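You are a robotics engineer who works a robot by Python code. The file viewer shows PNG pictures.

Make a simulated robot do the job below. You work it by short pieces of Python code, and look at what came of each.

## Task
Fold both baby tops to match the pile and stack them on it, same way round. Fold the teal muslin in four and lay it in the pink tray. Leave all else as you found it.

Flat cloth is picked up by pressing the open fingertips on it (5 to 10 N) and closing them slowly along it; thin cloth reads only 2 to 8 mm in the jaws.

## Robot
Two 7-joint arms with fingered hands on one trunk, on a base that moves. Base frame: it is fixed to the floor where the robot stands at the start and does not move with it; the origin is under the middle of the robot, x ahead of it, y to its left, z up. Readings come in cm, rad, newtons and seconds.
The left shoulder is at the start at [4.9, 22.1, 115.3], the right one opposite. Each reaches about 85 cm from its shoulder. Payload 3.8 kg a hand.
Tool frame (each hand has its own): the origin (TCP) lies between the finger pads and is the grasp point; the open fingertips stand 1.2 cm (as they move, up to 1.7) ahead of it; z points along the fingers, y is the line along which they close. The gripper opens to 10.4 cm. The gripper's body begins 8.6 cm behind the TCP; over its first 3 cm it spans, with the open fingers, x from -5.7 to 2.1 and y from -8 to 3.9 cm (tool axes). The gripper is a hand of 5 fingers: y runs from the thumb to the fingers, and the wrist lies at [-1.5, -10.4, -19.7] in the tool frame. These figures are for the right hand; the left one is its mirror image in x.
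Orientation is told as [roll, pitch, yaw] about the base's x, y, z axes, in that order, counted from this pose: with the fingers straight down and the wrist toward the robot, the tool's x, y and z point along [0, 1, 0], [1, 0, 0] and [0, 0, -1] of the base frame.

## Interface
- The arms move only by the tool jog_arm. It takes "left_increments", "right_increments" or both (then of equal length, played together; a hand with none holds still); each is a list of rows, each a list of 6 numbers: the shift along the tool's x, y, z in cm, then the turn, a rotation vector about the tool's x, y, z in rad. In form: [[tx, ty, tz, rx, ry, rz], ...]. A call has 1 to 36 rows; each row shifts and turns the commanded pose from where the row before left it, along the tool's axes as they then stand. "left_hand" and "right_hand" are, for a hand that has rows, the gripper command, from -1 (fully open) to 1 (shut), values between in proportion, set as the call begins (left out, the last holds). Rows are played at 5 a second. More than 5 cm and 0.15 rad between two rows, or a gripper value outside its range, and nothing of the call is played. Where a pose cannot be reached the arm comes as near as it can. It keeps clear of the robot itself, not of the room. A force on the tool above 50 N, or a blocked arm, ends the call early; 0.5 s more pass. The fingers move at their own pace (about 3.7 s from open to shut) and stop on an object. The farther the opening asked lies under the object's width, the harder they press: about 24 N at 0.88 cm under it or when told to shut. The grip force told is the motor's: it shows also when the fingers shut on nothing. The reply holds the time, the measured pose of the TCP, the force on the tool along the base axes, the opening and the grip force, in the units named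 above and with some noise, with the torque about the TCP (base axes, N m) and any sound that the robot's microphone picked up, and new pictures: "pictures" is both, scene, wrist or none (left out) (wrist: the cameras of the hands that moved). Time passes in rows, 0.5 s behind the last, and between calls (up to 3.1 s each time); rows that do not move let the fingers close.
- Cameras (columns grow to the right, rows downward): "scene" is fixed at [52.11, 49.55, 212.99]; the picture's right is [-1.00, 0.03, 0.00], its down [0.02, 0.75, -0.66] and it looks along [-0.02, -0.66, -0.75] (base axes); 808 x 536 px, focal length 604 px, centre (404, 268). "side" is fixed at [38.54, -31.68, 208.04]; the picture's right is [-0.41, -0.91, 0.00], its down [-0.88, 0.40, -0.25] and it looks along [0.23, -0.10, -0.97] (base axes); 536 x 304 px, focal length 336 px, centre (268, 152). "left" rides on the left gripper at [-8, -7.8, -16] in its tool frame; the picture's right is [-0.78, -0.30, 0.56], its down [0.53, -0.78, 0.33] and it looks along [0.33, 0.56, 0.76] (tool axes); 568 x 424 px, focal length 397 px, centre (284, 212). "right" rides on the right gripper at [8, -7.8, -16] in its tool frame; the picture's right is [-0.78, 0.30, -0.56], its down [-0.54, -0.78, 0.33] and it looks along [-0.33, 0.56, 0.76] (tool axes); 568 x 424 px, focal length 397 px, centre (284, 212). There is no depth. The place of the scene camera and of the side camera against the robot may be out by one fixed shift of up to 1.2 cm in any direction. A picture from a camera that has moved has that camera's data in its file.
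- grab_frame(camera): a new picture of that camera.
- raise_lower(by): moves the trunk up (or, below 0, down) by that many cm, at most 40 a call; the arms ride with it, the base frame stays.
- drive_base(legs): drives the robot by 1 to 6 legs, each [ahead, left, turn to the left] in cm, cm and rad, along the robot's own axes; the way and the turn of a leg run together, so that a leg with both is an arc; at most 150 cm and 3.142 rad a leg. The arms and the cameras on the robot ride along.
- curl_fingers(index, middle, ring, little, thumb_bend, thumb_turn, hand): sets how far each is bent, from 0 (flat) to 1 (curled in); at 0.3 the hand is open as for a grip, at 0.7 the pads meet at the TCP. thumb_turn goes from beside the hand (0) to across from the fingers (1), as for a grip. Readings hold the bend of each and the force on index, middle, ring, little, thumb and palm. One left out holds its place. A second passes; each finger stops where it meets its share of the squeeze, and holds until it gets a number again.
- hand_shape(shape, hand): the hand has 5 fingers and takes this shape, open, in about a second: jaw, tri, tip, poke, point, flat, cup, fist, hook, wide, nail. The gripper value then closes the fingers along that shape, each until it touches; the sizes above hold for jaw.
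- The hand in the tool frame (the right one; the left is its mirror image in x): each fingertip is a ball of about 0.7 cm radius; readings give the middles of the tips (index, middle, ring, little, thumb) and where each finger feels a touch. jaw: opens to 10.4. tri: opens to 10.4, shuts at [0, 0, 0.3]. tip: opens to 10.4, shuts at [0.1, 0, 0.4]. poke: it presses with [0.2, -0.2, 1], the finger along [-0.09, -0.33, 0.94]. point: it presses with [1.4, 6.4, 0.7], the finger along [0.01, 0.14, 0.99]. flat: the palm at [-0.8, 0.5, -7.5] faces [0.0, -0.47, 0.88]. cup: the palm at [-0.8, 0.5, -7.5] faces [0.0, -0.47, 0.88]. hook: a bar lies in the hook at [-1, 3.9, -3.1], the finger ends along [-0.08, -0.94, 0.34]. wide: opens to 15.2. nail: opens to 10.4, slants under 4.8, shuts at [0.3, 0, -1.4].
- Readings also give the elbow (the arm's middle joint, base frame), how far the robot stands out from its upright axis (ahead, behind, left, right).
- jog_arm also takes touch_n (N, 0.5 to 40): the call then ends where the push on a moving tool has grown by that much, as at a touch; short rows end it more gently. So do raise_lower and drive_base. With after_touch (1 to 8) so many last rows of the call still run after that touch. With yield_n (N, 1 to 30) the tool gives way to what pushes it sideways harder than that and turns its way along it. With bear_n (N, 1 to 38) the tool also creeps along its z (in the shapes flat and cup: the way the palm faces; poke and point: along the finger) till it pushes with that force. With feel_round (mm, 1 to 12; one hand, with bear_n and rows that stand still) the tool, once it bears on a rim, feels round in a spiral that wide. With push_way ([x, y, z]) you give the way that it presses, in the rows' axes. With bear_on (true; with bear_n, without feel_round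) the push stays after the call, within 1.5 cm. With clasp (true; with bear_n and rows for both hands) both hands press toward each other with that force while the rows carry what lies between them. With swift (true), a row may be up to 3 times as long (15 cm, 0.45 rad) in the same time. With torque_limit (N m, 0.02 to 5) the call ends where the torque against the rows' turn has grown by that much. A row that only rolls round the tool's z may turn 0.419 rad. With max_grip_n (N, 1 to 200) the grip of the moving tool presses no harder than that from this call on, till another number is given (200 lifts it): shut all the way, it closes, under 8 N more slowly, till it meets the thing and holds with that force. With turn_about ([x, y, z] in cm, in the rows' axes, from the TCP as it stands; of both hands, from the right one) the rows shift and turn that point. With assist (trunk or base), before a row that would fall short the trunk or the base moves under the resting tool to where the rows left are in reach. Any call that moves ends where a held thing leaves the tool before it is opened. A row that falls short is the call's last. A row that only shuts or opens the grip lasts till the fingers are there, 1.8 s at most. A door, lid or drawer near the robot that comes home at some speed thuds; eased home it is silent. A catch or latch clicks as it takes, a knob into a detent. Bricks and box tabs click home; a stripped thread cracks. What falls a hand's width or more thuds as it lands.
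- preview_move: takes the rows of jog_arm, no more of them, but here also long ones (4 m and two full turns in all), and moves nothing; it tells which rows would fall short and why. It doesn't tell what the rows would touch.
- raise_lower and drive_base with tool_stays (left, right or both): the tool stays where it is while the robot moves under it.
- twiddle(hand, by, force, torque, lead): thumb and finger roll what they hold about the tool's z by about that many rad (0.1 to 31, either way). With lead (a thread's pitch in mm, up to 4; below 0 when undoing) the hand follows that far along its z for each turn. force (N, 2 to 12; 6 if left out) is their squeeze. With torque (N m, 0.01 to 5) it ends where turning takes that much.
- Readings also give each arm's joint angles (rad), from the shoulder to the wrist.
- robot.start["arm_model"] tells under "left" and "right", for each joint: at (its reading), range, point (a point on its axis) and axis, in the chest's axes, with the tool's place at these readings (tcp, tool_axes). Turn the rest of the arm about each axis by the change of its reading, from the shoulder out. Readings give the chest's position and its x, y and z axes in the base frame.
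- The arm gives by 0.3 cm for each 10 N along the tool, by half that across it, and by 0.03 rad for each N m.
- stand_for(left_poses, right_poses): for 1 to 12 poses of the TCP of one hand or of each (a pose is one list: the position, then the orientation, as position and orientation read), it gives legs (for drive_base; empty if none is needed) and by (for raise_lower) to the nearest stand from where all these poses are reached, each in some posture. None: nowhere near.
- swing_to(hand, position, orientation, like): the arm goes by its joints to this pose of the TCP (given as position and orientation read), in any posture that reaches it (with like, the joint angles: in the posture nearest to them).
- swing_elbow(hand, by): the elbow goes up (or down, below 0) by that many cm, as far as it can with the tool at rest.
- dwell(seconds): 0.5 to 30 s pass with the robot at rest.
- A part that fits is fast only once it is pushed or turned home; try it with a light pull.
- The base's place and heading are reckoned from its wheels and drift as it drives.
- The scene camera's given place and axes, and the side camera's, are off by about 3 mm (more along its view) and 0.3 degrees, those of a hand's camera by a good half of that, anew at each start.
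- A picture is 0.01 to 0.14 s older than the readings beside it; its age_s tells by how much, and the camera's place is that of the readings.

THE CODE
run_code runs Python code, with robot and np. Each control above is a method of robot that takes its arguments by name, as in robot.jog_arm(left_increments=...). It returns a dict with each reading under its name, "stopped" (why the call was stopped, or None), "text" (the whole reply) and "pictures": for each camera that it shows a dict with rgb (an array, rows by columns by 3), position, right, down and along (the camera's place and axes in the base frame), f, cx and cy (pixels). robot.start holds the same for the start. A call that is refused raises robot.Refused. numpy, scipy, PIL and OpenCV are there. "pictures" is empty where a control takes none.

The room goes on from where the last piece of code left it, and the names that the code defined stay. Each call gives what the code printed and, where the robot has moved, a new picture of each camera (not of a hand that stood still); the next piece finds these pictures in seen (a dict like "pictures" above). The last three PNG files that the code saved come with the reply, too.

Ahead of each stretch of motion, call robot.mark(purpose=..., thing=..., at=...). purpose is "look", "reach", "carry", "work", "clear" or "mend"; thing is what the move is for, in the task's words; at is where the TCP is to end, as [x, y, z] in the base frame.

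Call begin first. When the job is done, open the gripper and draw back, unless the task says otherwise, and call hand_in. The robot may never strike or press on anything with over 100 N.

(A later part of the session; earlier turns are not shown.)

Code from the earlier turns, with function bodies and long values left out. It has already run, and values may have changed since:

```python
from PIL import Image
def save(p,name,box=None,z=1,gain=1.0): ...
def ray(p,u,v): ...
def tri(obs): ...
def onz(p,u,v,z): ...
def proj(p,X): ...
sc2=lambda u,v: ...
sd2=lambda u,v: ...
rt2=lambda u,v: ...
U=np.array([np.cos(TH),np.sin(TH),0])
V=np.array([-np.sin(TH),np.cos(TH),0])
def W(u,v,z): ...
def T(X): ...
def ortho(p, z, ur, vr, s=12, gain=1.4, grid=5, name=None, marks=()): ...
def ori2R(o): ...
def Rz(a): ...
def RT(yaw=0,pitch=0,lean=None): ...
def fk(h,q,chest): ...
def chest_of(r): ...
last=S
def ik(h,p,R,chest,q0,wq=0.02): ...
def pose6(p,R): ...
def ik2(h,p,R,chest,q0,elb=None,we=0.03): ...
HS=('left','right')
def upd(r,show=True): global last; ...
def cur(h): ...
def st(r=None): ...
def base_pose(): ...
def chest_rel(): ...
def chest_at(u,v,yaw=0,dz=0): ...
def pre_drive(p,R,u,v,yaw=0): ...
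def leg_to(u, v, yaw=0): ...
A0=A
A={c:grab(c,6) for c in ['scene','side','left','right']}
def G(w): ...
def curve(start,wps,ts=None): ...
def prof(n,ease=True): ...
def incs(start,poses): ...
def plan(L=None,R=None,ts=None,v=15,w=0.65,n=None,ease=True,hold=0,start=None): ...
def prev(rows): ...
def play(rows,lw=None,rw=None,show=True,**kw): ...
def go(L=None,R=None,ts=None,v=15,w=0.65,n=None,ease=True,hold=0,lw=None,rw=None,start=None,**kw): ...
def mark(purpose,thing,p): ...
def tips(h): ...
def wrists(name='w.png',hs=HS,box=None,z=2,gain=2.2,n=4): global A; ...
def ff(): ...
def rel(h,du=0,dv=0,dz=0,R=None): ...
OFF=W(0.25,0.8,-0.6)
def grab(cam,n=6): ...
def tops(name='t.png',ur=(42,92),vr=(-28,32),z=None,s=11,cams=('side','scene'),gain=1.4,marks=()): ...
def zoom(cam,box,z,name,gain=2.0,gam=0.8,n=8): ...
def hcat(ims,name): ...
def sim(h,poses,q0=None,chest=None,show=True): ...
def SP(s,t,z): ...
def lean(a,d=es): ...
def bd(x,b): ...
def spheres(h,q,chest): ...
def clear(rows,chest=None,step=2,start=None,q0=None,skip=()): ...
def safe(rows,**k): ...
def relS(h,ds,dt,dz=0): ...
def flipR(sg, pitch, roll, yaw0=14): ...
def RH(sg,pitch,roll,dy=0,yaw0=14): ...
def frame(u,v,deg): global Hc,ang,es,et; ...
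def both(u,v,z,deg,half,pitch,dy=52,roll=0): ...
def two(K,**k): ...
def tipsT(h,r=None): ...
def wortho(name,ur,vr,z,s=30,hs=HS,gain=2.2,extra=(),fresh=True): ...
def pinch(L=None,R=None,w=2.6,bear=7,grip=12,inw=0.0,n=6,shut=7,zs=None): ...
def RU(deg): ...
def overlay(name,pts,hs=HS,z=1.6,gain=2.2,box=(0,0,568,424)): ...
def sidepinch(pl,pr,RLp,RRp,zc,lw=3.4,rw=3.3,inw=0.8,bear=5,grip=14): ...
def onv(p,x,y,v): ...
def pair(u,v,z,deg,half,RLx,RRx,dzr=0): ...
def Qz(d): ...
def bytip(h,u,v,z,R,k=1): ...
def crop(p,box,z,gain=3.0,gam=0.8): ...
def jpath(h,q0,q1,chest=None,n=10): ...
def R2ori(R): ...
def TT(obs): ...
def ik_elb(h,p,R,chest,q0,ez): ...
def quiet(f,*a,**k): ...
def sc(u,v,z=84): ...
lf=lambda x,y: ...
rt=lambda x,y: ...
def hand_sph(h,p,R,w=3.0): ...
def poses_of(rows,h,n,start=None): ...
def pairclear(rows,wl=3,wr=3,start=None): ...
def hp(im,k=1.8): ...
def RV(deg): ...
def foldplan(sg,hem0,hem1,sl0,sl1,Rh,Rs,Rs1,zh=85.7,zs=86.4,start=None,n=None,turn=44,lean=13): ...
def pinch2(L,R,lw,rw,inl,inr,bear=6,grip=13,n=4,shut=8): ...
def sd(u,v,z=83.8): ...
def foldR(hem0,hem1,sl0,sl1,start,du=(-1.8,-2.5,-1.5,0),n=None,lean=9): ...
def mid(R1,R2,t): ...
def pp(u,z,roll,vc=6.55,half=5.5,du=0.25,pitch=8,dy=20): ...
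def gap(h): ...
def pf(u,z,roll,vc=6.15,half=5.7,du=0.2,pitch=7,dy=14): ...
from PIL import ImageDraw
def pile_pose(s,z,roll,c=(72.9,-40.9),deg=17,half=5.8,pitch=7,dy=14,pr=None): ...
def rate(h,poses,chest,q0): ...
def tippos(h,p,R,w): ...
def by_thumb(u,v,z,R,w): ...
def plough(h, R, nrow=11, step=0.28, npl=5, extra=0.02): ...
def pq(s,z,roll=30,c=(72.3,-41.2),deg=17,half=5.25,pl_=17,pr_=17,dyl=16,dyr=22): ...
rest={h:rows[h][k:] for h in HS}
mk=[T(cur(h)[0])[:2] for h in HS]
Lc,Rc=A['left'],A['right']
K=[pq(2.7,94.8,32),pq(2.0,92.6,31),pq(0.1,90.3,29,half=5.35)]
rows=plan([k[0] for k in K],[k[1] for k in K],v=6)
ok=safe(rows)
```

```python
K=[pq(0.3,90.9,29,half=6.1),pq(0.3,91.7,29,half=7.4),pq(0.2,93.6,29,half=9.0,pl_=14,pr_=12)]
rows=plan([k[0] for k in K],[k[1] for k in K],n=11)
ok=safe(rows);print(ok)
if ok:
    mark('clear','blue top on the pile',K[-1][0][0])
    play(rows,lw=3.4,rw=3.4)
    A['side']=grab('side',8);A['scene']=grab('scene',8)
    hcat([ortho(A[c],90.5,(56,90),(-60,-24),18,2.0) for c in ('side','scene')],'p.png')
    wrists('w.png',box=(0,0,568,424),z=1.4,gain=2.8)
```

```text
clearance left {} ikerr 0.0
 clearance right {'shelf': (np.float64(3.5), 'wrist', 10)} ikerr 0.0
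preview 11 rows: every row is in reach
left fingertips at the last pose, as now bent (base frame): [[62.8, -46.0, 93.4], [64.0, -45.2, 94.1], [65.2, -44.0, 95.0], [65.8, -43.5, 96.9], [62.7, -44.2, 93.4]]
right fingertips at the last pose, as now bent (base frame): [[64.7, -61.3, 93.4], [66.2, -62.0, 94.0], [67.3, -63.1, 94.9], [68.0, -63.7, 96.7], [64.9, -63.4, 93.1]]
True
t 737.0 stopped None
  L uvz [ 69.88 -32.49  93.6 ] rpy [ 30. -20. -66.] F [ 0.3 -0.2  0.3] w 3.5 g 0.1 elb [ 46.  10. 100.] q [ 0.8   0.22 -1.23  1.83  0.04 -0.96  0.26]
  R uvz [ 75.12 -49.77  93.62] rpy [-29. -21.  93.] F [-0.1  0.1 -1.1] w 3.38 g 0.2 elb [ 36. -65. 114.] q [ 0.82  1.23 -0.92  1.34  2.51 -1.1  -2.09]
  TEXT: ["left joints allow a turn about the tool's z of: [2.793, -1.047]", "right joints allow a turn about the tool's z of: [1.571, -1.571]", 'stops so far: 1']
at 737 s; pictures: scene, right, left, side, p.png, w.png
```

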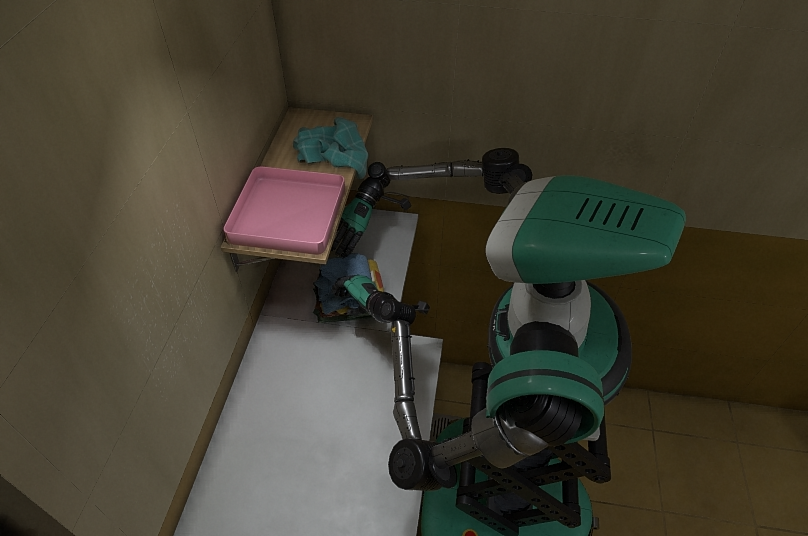

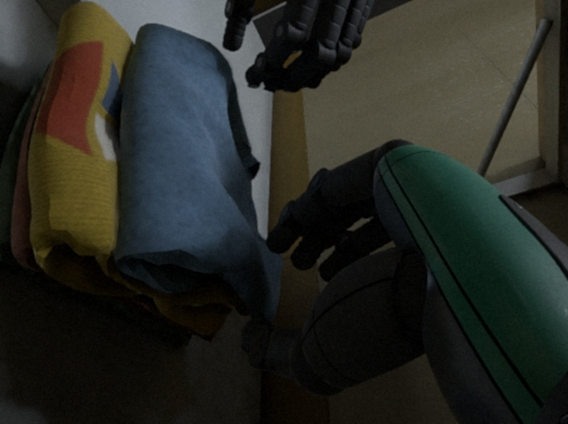

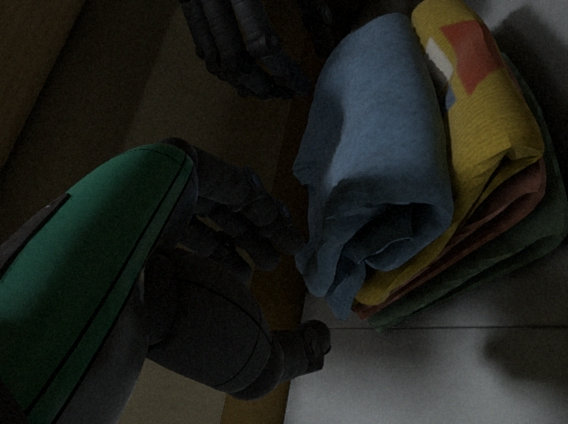

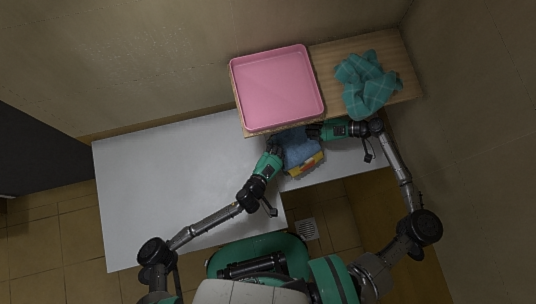

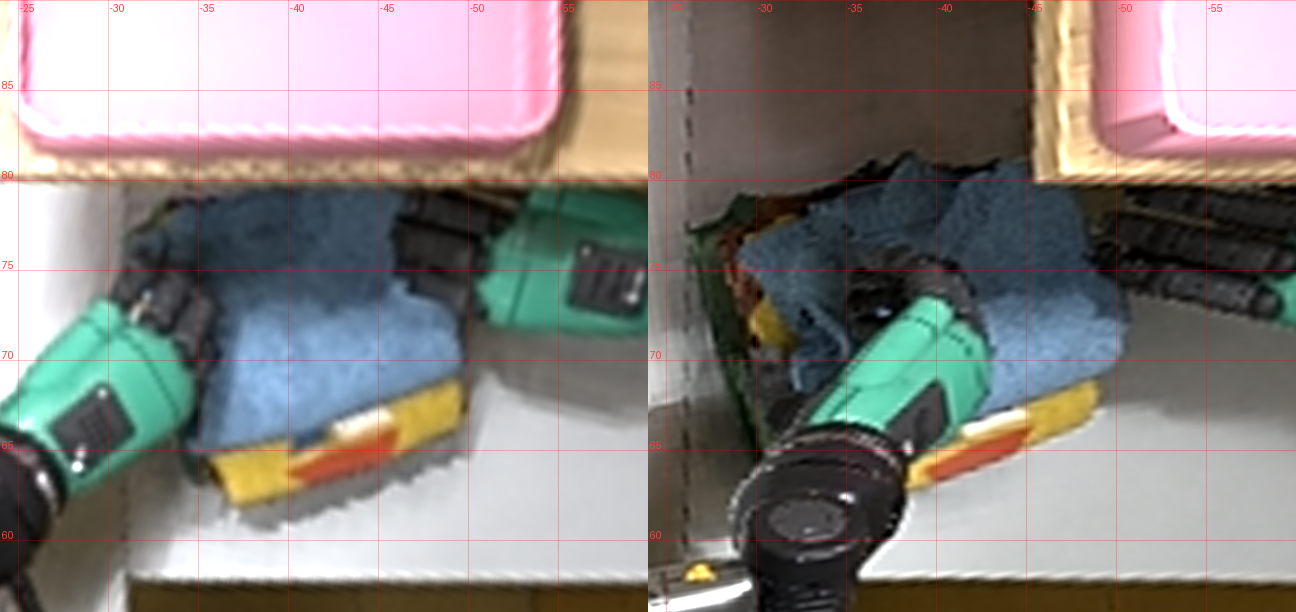

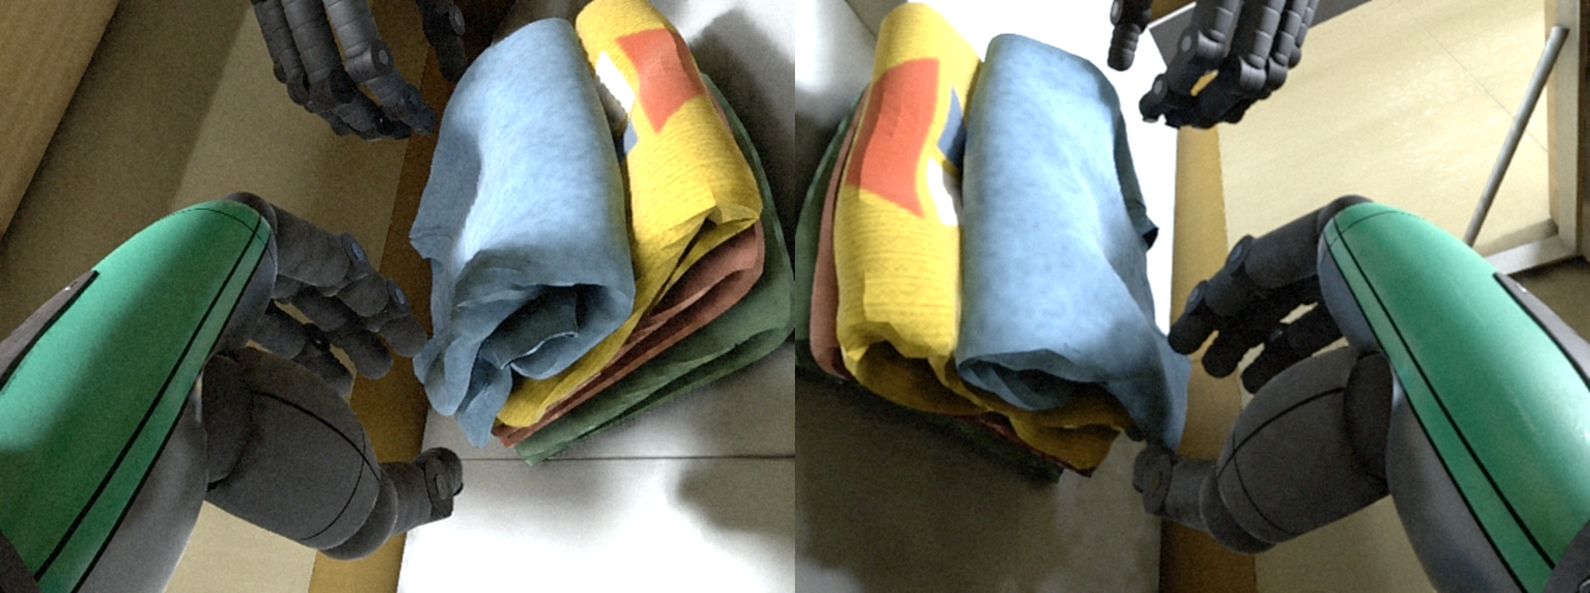

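```python
A['side']=grab('side',24);A['scene']=grab('scene',24)
hcat([ortho(A[c],119,(64,92),(-76,-46),26,2.3) for c in ('side','scene')],'m.png')
a=crop(A['scene'],(280,105,385,190),9,2.4,0.8);b=crop(A['side'],(325,40,415,125),9,2.4,0.8)
hcat([a,b],'z.png')
```

```text
at 737 s; pictures: m.png, z.png
```

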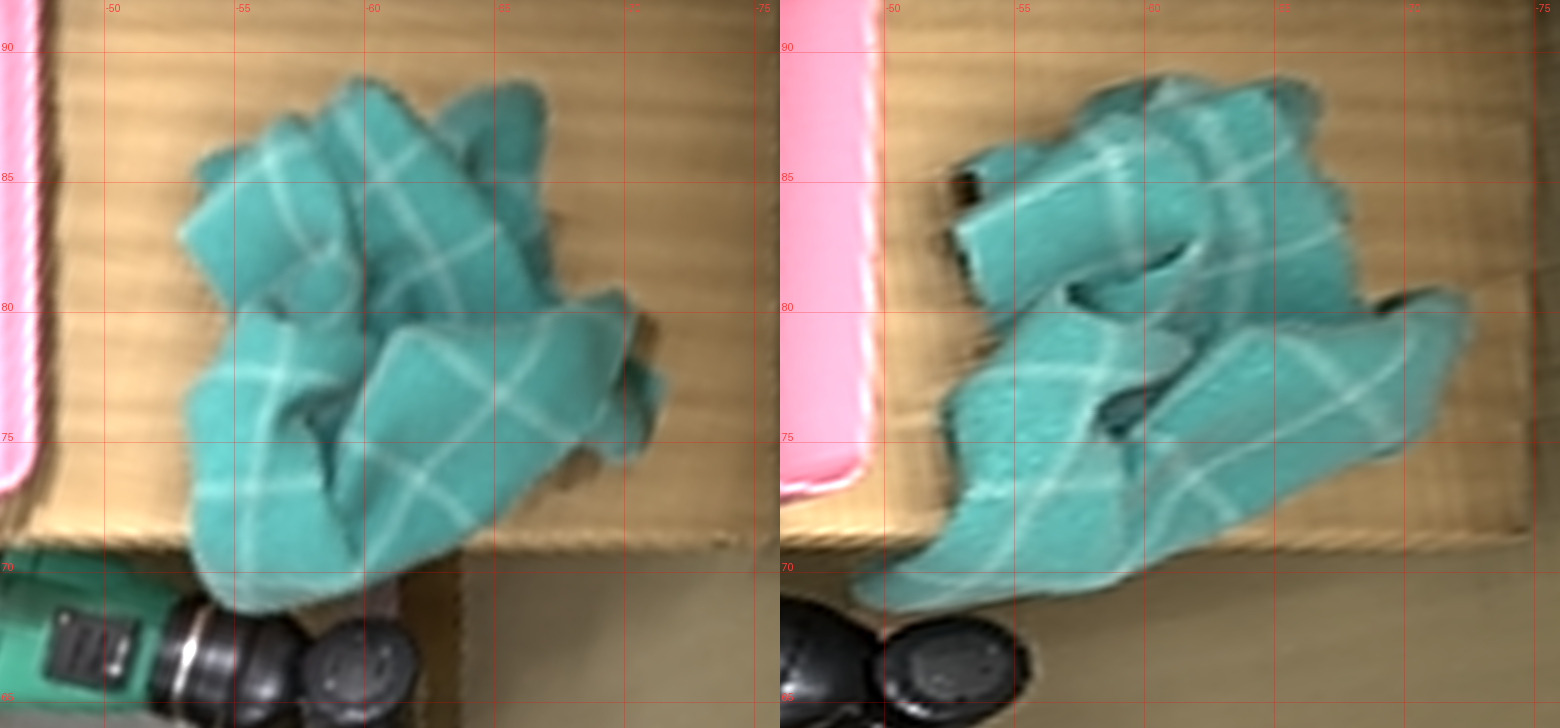

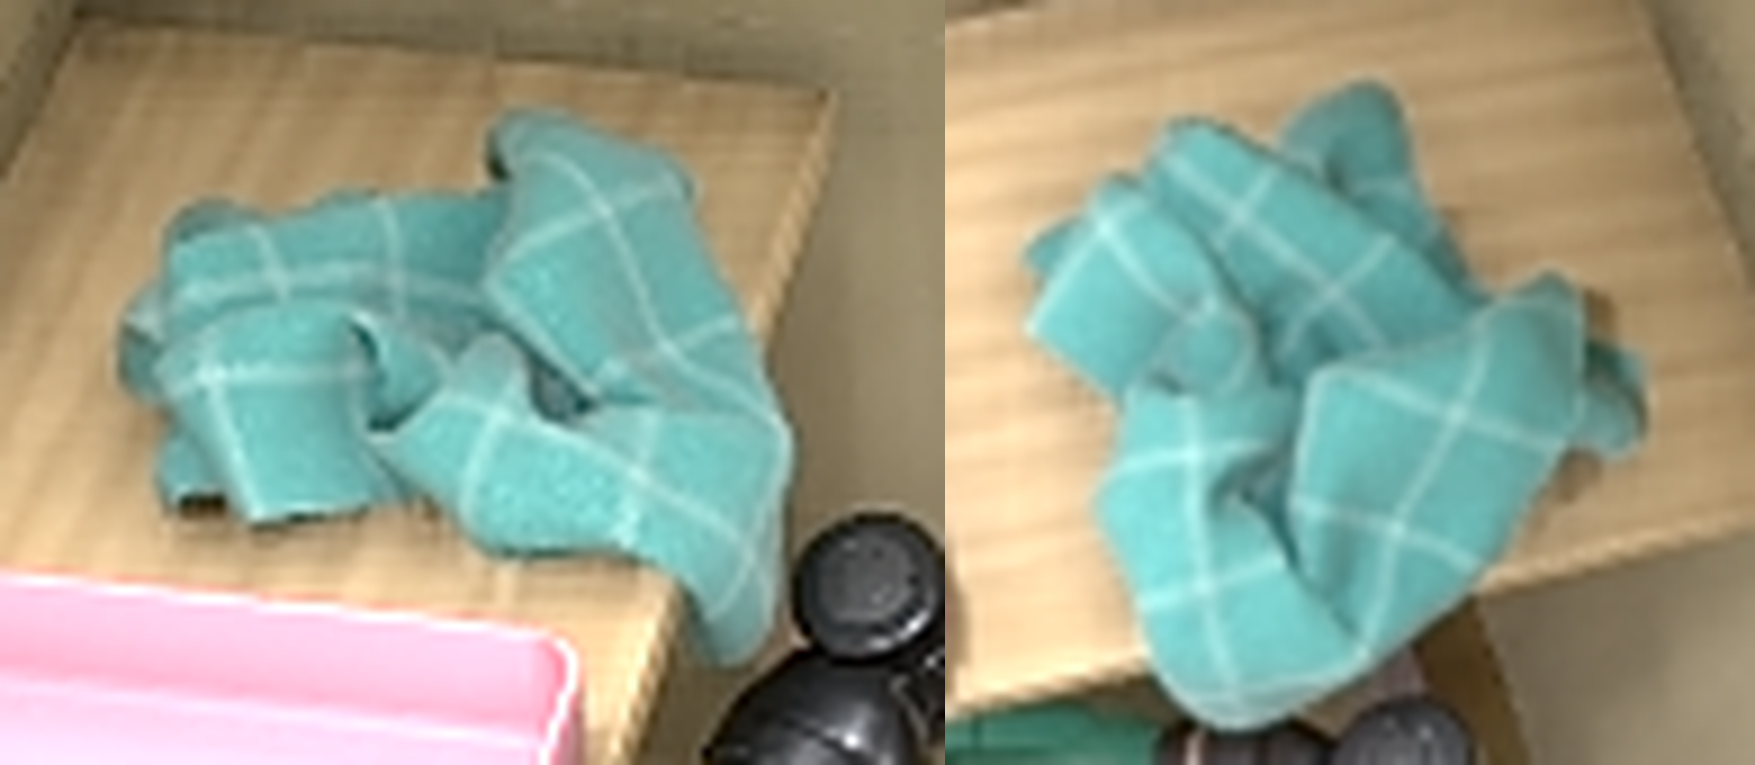

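```python
R0r=cur('right')[1];R1=RT(5,25)
Rr=[(W(69,-53.5,96),mid(R0r,R1,0.2)),(W(60,-55,103),mid(R0r,R1,0.55)),(W(60,-58,115),mid(R0r,R1,0.85)),(W(65,-61,125),R1)]
R0l=cur('left')[1];R1l=RT(-45,25)
Ll=[(W(67,-27,96.5),mid(R0l,R1l,0.25)),(W(63.5,-20,99),mid(R0l,R1l,0.6)),(W(61.5,-13,101),mid(R0l,R1l,0.85)),(W(61,-8,102),R1l)]
rows=plan(Ll,Rr,v=18,w=0.7)
print(len(rows['left']),pairclear(rows,3.4,3.4),safe(rows))
sim('right',Rr);sim('left',Ll)
pc=Rr[-1][0]+R1@np.array([8,-7.8,-16.]);print(T(pc))
```

```text
hand-hand (10.7, 'pip', 'pip', 0)
 clearance left {} ikerr 1.12
 clearance right {'shelf': (np.float64(3.6), 'wrist', 0), 'rwall': (np.float64(2.9), 'wrist', 4)} ikerr 0.01
preview 19 rows: left hand would fall short: row 14, 15, 16 (row 14: joint 4 at its end (1 is at the shoulder); short by 0.9 cm and 0.017 rad; the last pose is in reach with the trunk moved by 5.0 cm; with assist the robot looks for a place from which the rows are in reach)
left fingertips at the last pose, as now bent (base frame): [[59.4, -21.2, 102.7], [60.8, -20.2, 102.7], [62.1, -19.2, 103.0], [63.1, -18.1, 104.3], [57.3, -17.2, 100.7]]
right fingertips at the last pose, as now bent (base frame): [[55.2, -71.3, 125.6], [55.1, -73.0, 125.6], [54.7, -74.6, 125.9], [54.3, -76.2, 127.2], [50.7, -71.5, 123.6]]
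19 10.7 False
[ 69. -54.  96.] q [ 1.77  1.62 -2.07  1.66  2.85 -0.84 -2.12] err 0.01 elb [ 28. -68. 120.] wr [ 58. -69. 109.]
[ 60. -55. 103.] q [ 1.89  2.21 -1.92  2.19  2.3  -0.67 -1.29] err 0.0 elb [ 12. -63. 117.] wr [ 45. -66. 115.]
[ 60. -58. 115.] q [ 1.88  2.23 -1.49  2.3   1.87 -0.76 -0.32] err 0.0 elb [ 11. -63. 118.] wr [ 43. -64. 128.]
[ 65. -61. 125.] q [ 1.73  1.92 -1.11  2.05  1.71 -0.99  0.11] err 0.0 elb [ 19. -67. 122.] wr [ 47. -64. 138.]
[ 67. -27.  96.] q [ 0.79  0.42 -1.17  2.09  0.16 -1.03  0.35] err 0.0 elb [ 45.  15. 101.] wr [ 53. -15. 110.]
[ 64. -20.  99.] q [ 0.73  0.71 -1.06  2.36  0.32 -1.01  0.49] err 0.0 elb [ 42.  23. 104.] wr [ 51.  -7. 113.]
[ 62. -13. 101.] q [ 1.08  1.15 -1.3   2.5   0.5  -0.74  0.79] err 0.34 elb [ 39.  31. 114.] wr [ 50.   0. 115.]
[ 61.  -8. 102.] q [ 1.35  1.39 -1.53  2.5   0.76 -0.49  0.7 ] err 1.08 elb [ 34.  34. 119.] wr [ 51.   6. 115.]
[ 50.52 -54.24 136.2 ]
at 737 s; pictures: scene, side
```

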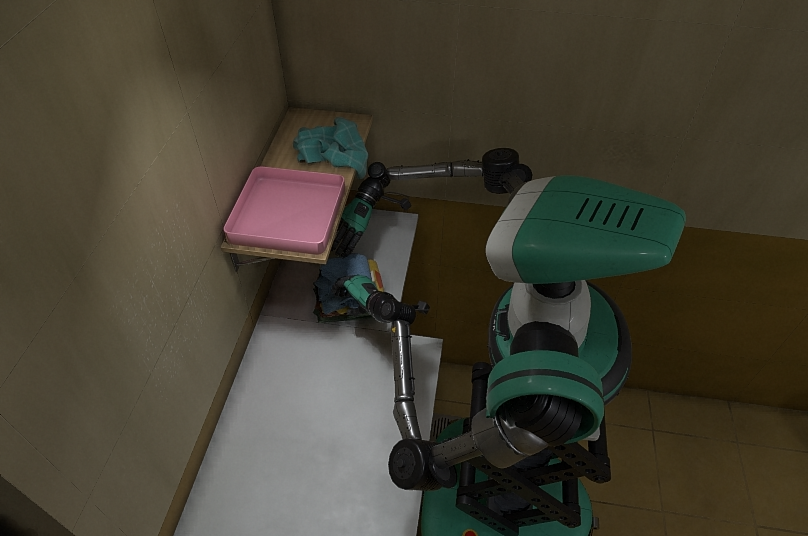

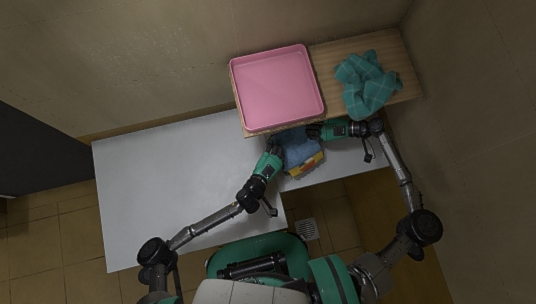

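```python
R1=RT(25,28)
Rr=[(W(70,-52.5,96),mid(R0r,R1,0.22)),(W(64.5,-53,100),mid(R0r,R1,0.6)),(W(63,-55,106),R1)]
R1l=RT(-45,22)
Ll=[(W(68,-27,96),mid(R0l,R1l,0.25)),(W(67,-19,97),mid(R0l,R1l,0.6)),(W(67,-10,97),R1l)]
rows=plan(Ll,Rr,v=16,w=0.65)
ok=safe(rows);print(len(rows['left']),pairclear(rows,3.4,3.4),ok)
if ok:
    mark('clear','pile',Rr[-1][0])
    play(rows)
    A['side']=grab('side',8);A['scene']=grab('scene',8)
    hcat([ortho(A[c],90.5,(56,90),(-60,-24),18,2.0) for c in ('side','scene')],'p.png')
    wrists('w.png',box=(0,0,568,424),z=1.4,gain=2.8)
```

```text
clearance left {} ikerr 0.0
 clearance right {'shelf': (np.float64(3.5), 'wrist', 0), 'rwall': (np.float64(3.0), 'elbow', 4)} ikerr 0.01
preview 13 rows: every row is in reach
left fingertips at the last pose, as now bent (base frame): [[64.9, -24.3, 97.6], [66.3, -23.3, 97.6], [67.6, -22.2, 97.8], [68.7, -21.3, 99.2], [62.8, -20.1, 95.8]]
right fingertips at the last pose, as now bent (base frame): [[54.1, -64.3, 106.7], [54.5, -65.9, 106.7], [54.7, -67.5, 107.1], [54.8, -69.1, 108.3], [50.0, -65.9, 104.5]]
 hand-hand (10.7, 'pip', 'pip', 0)
13 10.7 True
t 741.4 stopped None
  L uvz [ 66.97 -10.04  97.01] rpy [ -0. -22. -45.] F [ 0.2 -0.3  0.5] w 3.5 g 0.1 elb [ 37.  30. 108.] q [ 0.59  1.01 -0.8   2.28  0.78 -0.73  0.35]
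  R uvz [ 62.97 -54.88 106.  ] rpy [  0. -28.  25.] F [-0.1  0.  -1.1] w 3.38 g 0.1 elb [ 19. -59. 102.] q [-0.39  0.7   0.88  2.22  1.54 -1.12 -0.49]
  TEXT: ["left joints allow a turn about the tool's z of: [3.665, -1.571]", "right joints allow a turn about the tool's z of: [0.873, -2.967]", 'stops so far: 1']
at 741 s; pictures: scene, right, left, side, p.png, w.png
```

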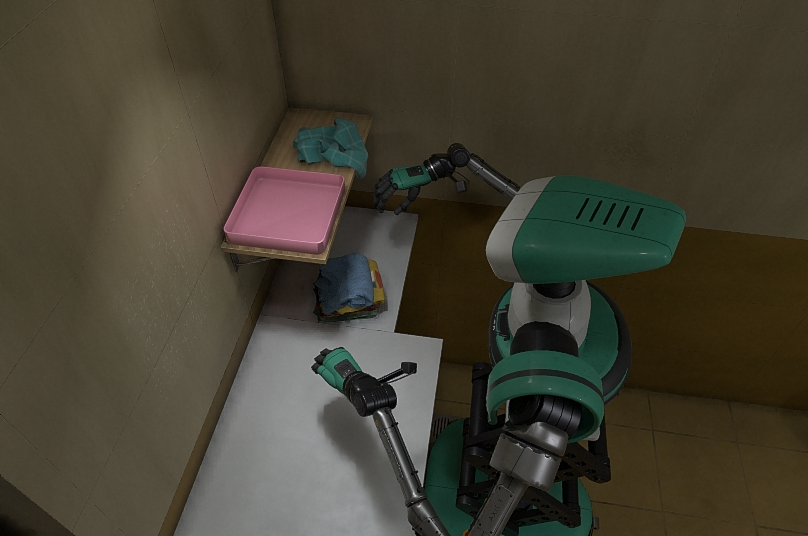

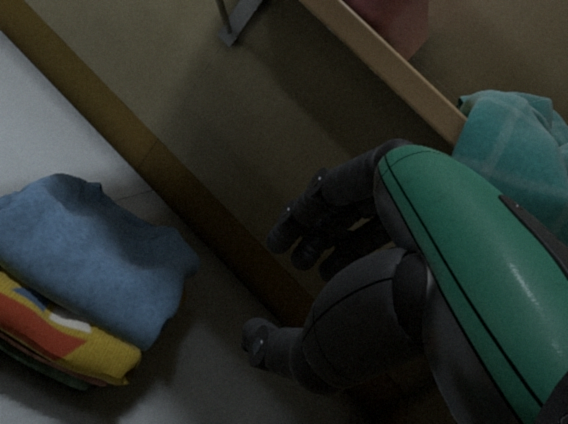

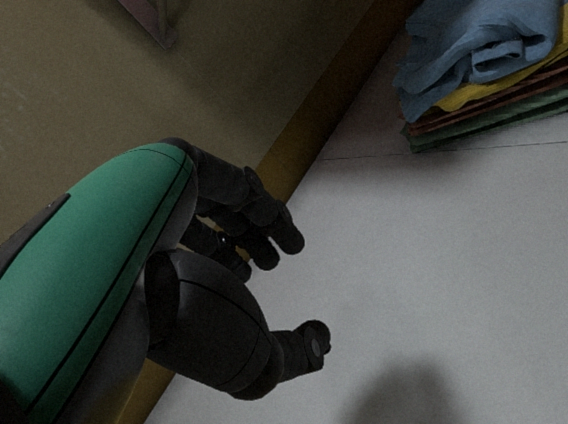

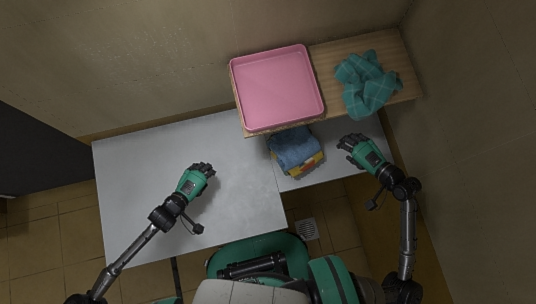

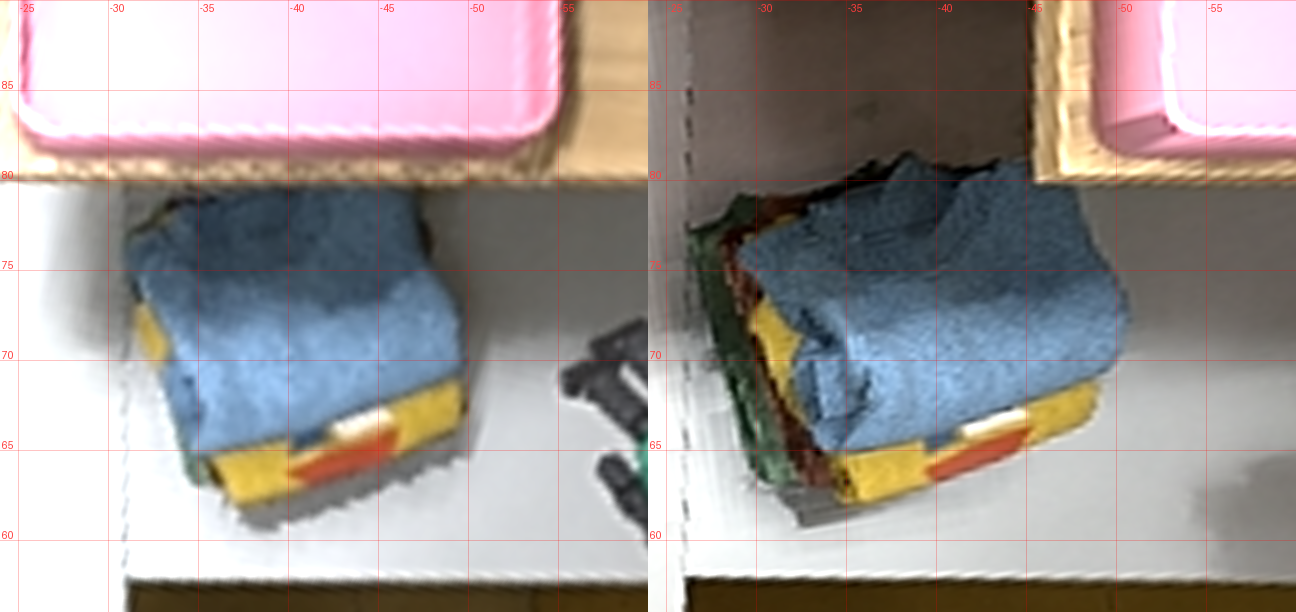

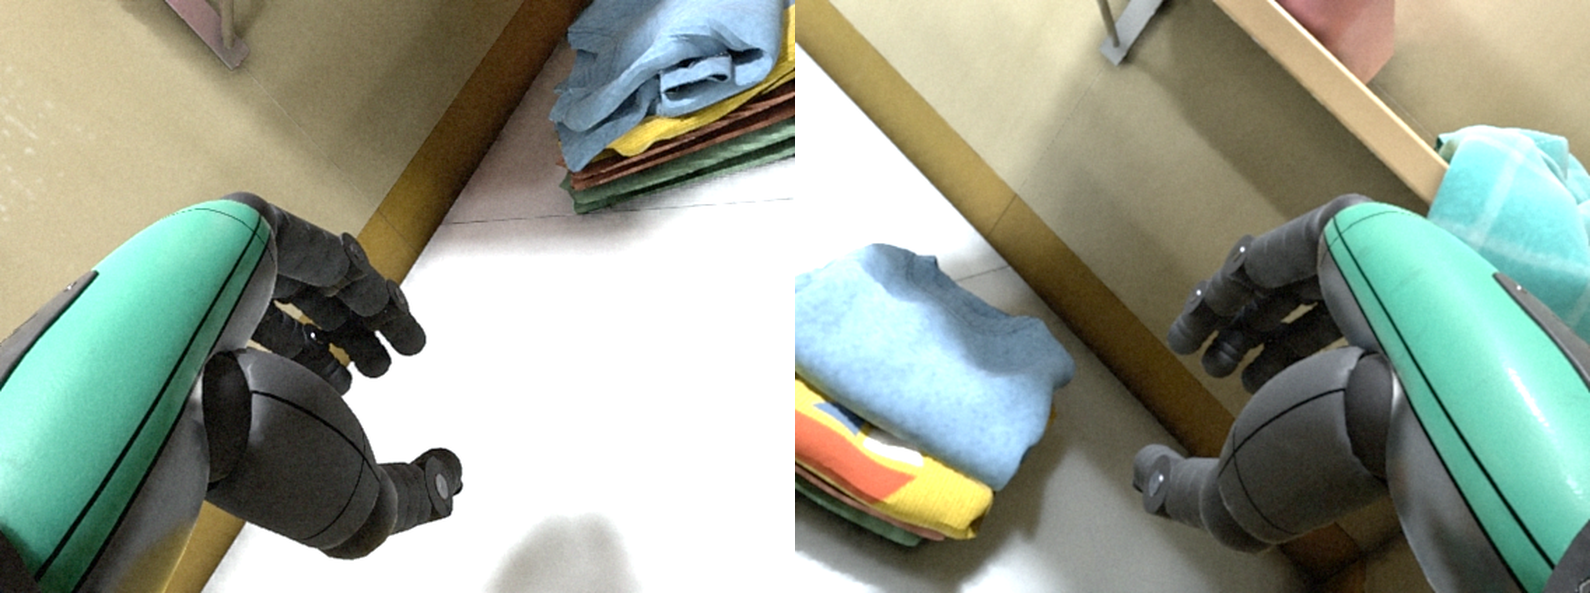

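```python
print(A0.keys(),OFF)
def rot_ortho(pic,z,c,deg,half=13,s=26,gain=2.4):
    d=np.array([np.cos(np.radians(deg)),np.sin(np.radians(deg))]);n=np.array([-d[1],d[0]])
    g=np.linspace(half,-half,int(2*half*s));S_,N_=np.meshgrid(g,g,indexing='ij')
    uu=c[0]+S_*d[0]+N_*n[0];vv=c[1]+S_*d[1]+N_*n[1]
    X=uu[...,None]*U+vv[...,None]*V+z*np.array([0,0,1.])-np.array(pic['position'])
    zz=X@np.array(pic['along']);x=pic['cx']+pic['f']*(X@np.array(pic['right']))/zz;y=pic['cy']+pic['f']*(X@np.array(pic['down']))/zz
    import cv2
    im=cv2.remap(np.array(pic['rgb'],np.float32),(x-0.5).astype(np.float32),(y-0.5).astype(np.float32),cv2.INTER_CUBIC)
    im=Image.fromarray((255*np.clip(im*gain/255,0,1)**0.8).astype(np.uint8));dr=ImageDraw.Draw(im,'RGBA')
    for k in range(-int(half//2)*2,int(half)+1,2):
        t=(half-k)*s;dr.line([(t,0),(t,im.height)],fill=(255,0,0,60));dr.line([(0,t),(im.width,t)],fill=(255,0,0,60));dr.text((t+2,0),str(k),fill='red');dr.text((0,t),str(k),fill='red')
    return im
B0={c:dict(A0[c],position=np.array(A0[c]['position'])+OFF) for c in ('side','scene')}
A['side']=grab('side',16);A['scene']=grab('scene',16)
c=(72.3,-40.8)
hcat([rot_ortho(B0[k],86,c,16) for k in ('side','scene')],'a.png')
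hcat([rot_ortho(A[k],90.5,c,16,gain=2.8) for k in ('side','scene')],'b.png')
a=crop(grab('left',12),(370,0,568,170),4,2.6,0.8);b=crop(grab('right',12),(0,160,210,400),3,2.8,0.8);hcat([b,a],'z.png')
```

```text
dict_keys(['scene', 'side', 'left', 'right']) [ 0.39  0.74 -0.6 ]
at 741 s; pictures: a.png, b.png, z.png
```

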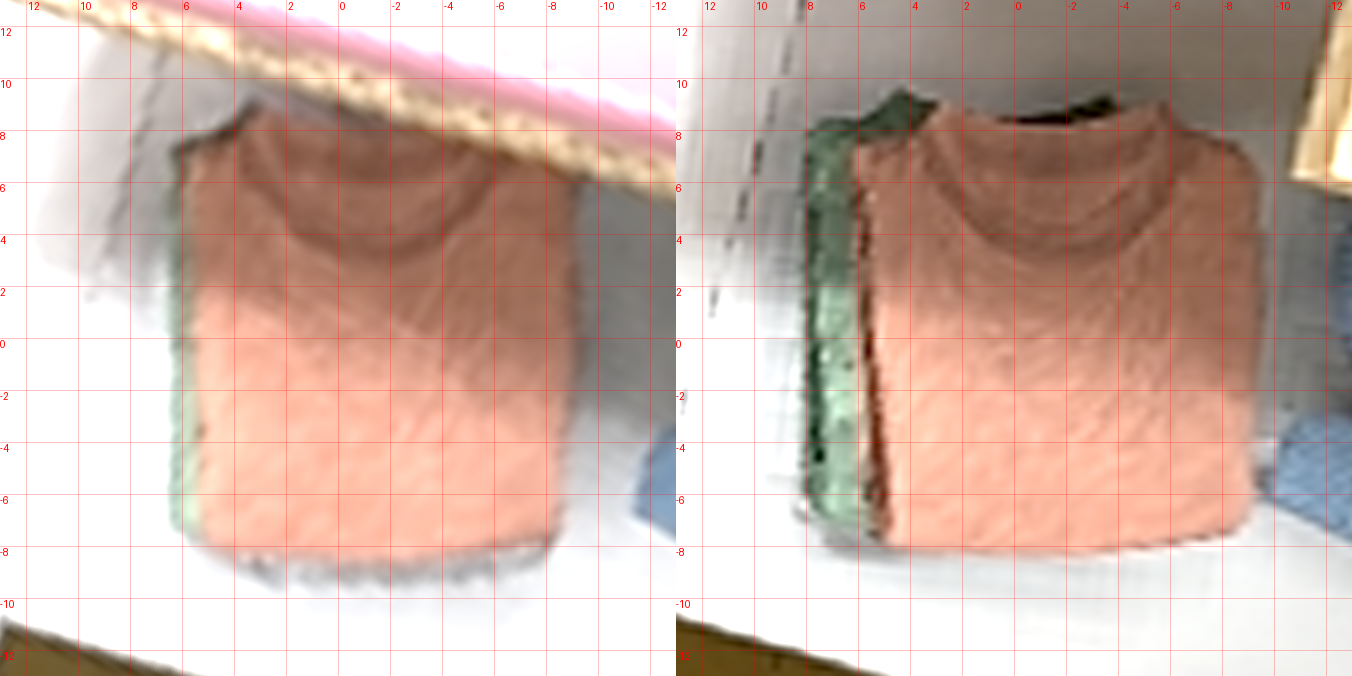

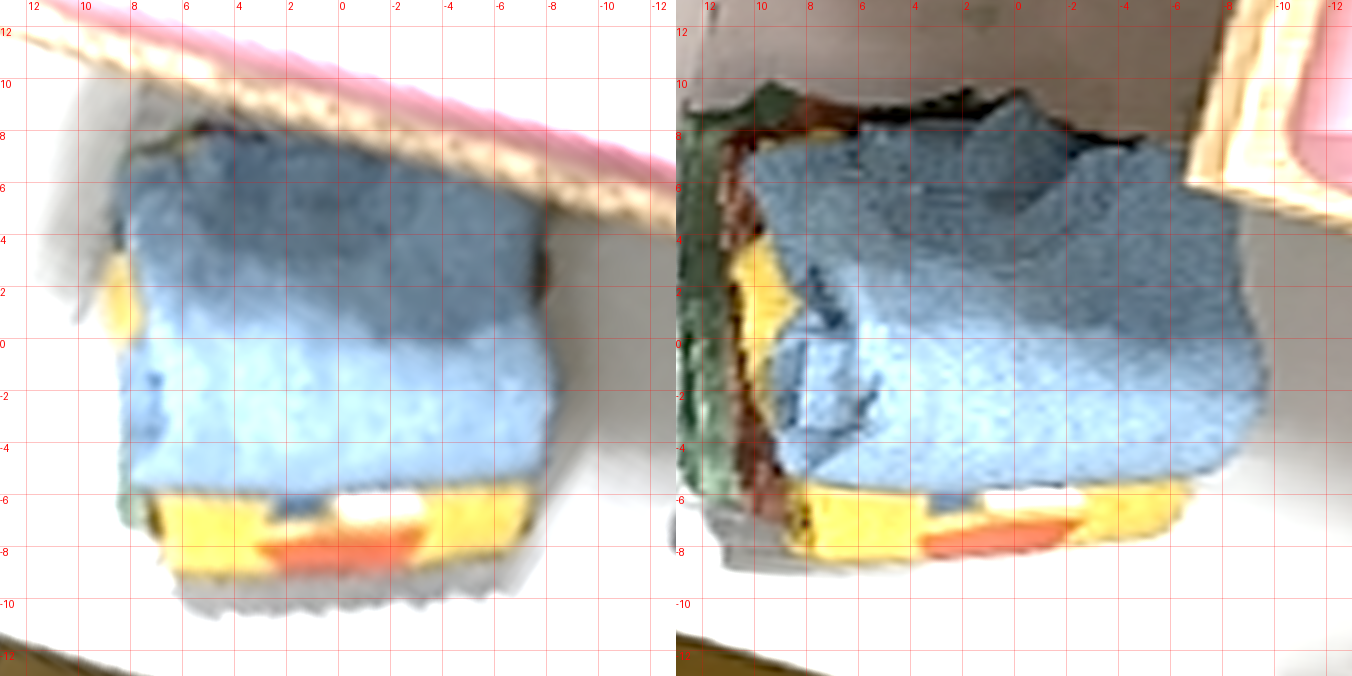

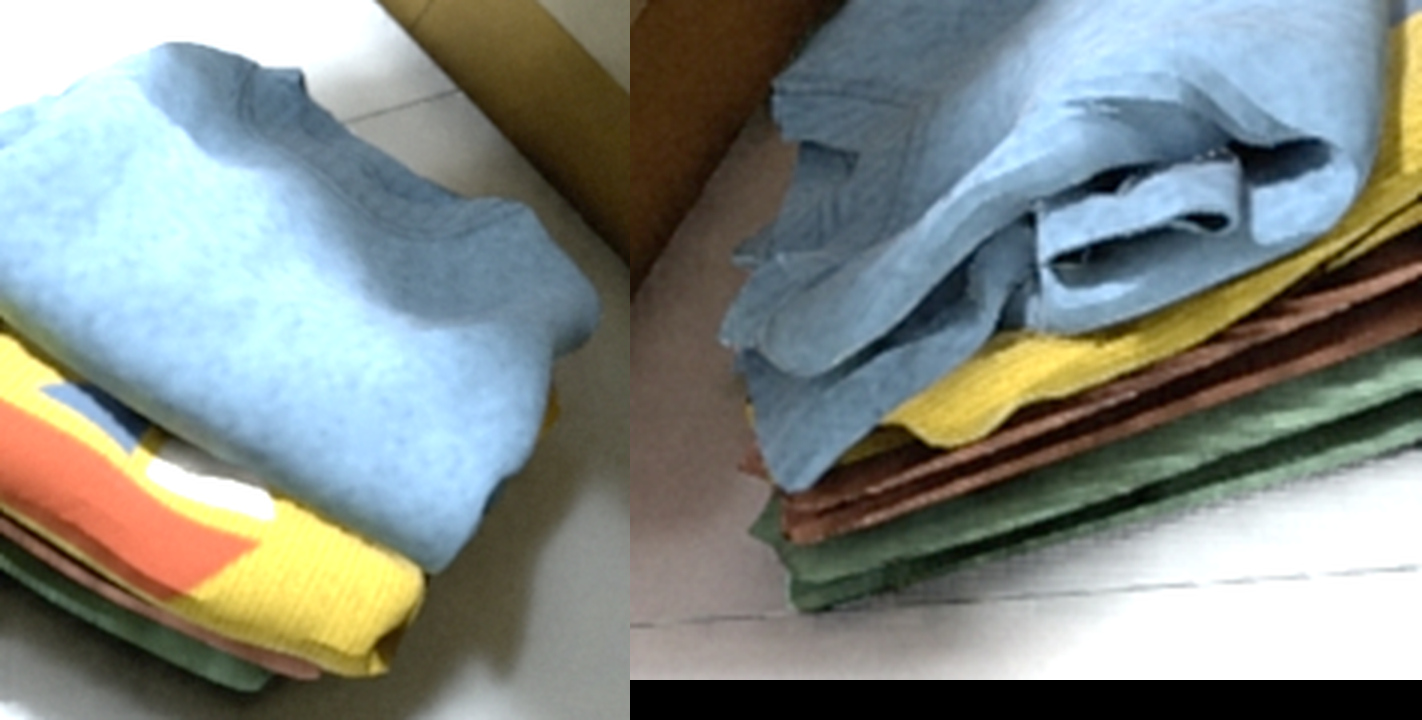

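```python
mark('reach','teal muslin',W(66,-59,126))
r=upd(robot.raise_lower(by=14))
print(last['chest position'],last['trunk travel left (down, up)'])
R1=RT(12,24)
rows=plan(None,[(W(64.5,-57.5,124),RT(18,26)),(W(68,-61,128),R1)],v=15)
ok=safe(rows);print(ok)
if ok: play(rows)
A['right']=grab('right',12)
crop(A['right'],(0,0,568,424),2.8,2.4,0.8).save('z.png')
```

```text
t 743.7 stopped None
  L uvz [ 67.   -10.05 110.86] rpy [ -0. -22. -45.] F [ 0.6 -0.2  0.9] w 3.5 g 0.1 elb [ 35.  28. 120.] q [ 0.48  0.92 -0.73  2.2   0.82 -0.77  0.24]
  R uvz [ 62.94 -54.94 119.77] rpy [ -0. -28.  25.] F [ 0.1  0.4 -0.5] w 3.38 g 0.0 elb [ 20. -57. 114.] q [-0.27  0.63  0.78  2.17  1.43 -1.22 -0.51]
  TEXT: ['stops so far: 1']
[17.06, -19.59, 136.02] [-43.0, 2.7]
 clearance right {} ikerr 0.0
preview 6 rows: every row is in reach
right fingertips at the last pose, as now bent (base frame): [[58.2, -71.7, 128.7], [58.3, -73.4, 128.7], [58.1, -75.0, 129.1], [58.0, -76.6, 130.3], [53.7, -72.4, 126.9]]
True
t 745.2 stopped None
  L uvz [ 66.99 -10.02 110.97] rpy [ -0. -22. -45.] F [ 0.5 -0.4  0.7] w 3.5 g 0.0 elb [ 35.  28. 120.] q [ 0.48  0.92 -0.73  2.2   0.82 -0.77  0.24]
  R uvz [ 68.   -61.11 128.12] rpy [  0. -24.  12.] F [ 0.6  0.1 -1. ] w 3.38 g 0.1 elb [ 26. -64. 121.] q [-0.06  0.99  0.69  1.97  1.32 -1.24 -0.15]
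  TEXT: ["right joints allow a turn about the tool's z of: [1.92, -2.967]", 'stops so far: 1']
at 745 s; pictures: scene, right, left, side, z.png
```

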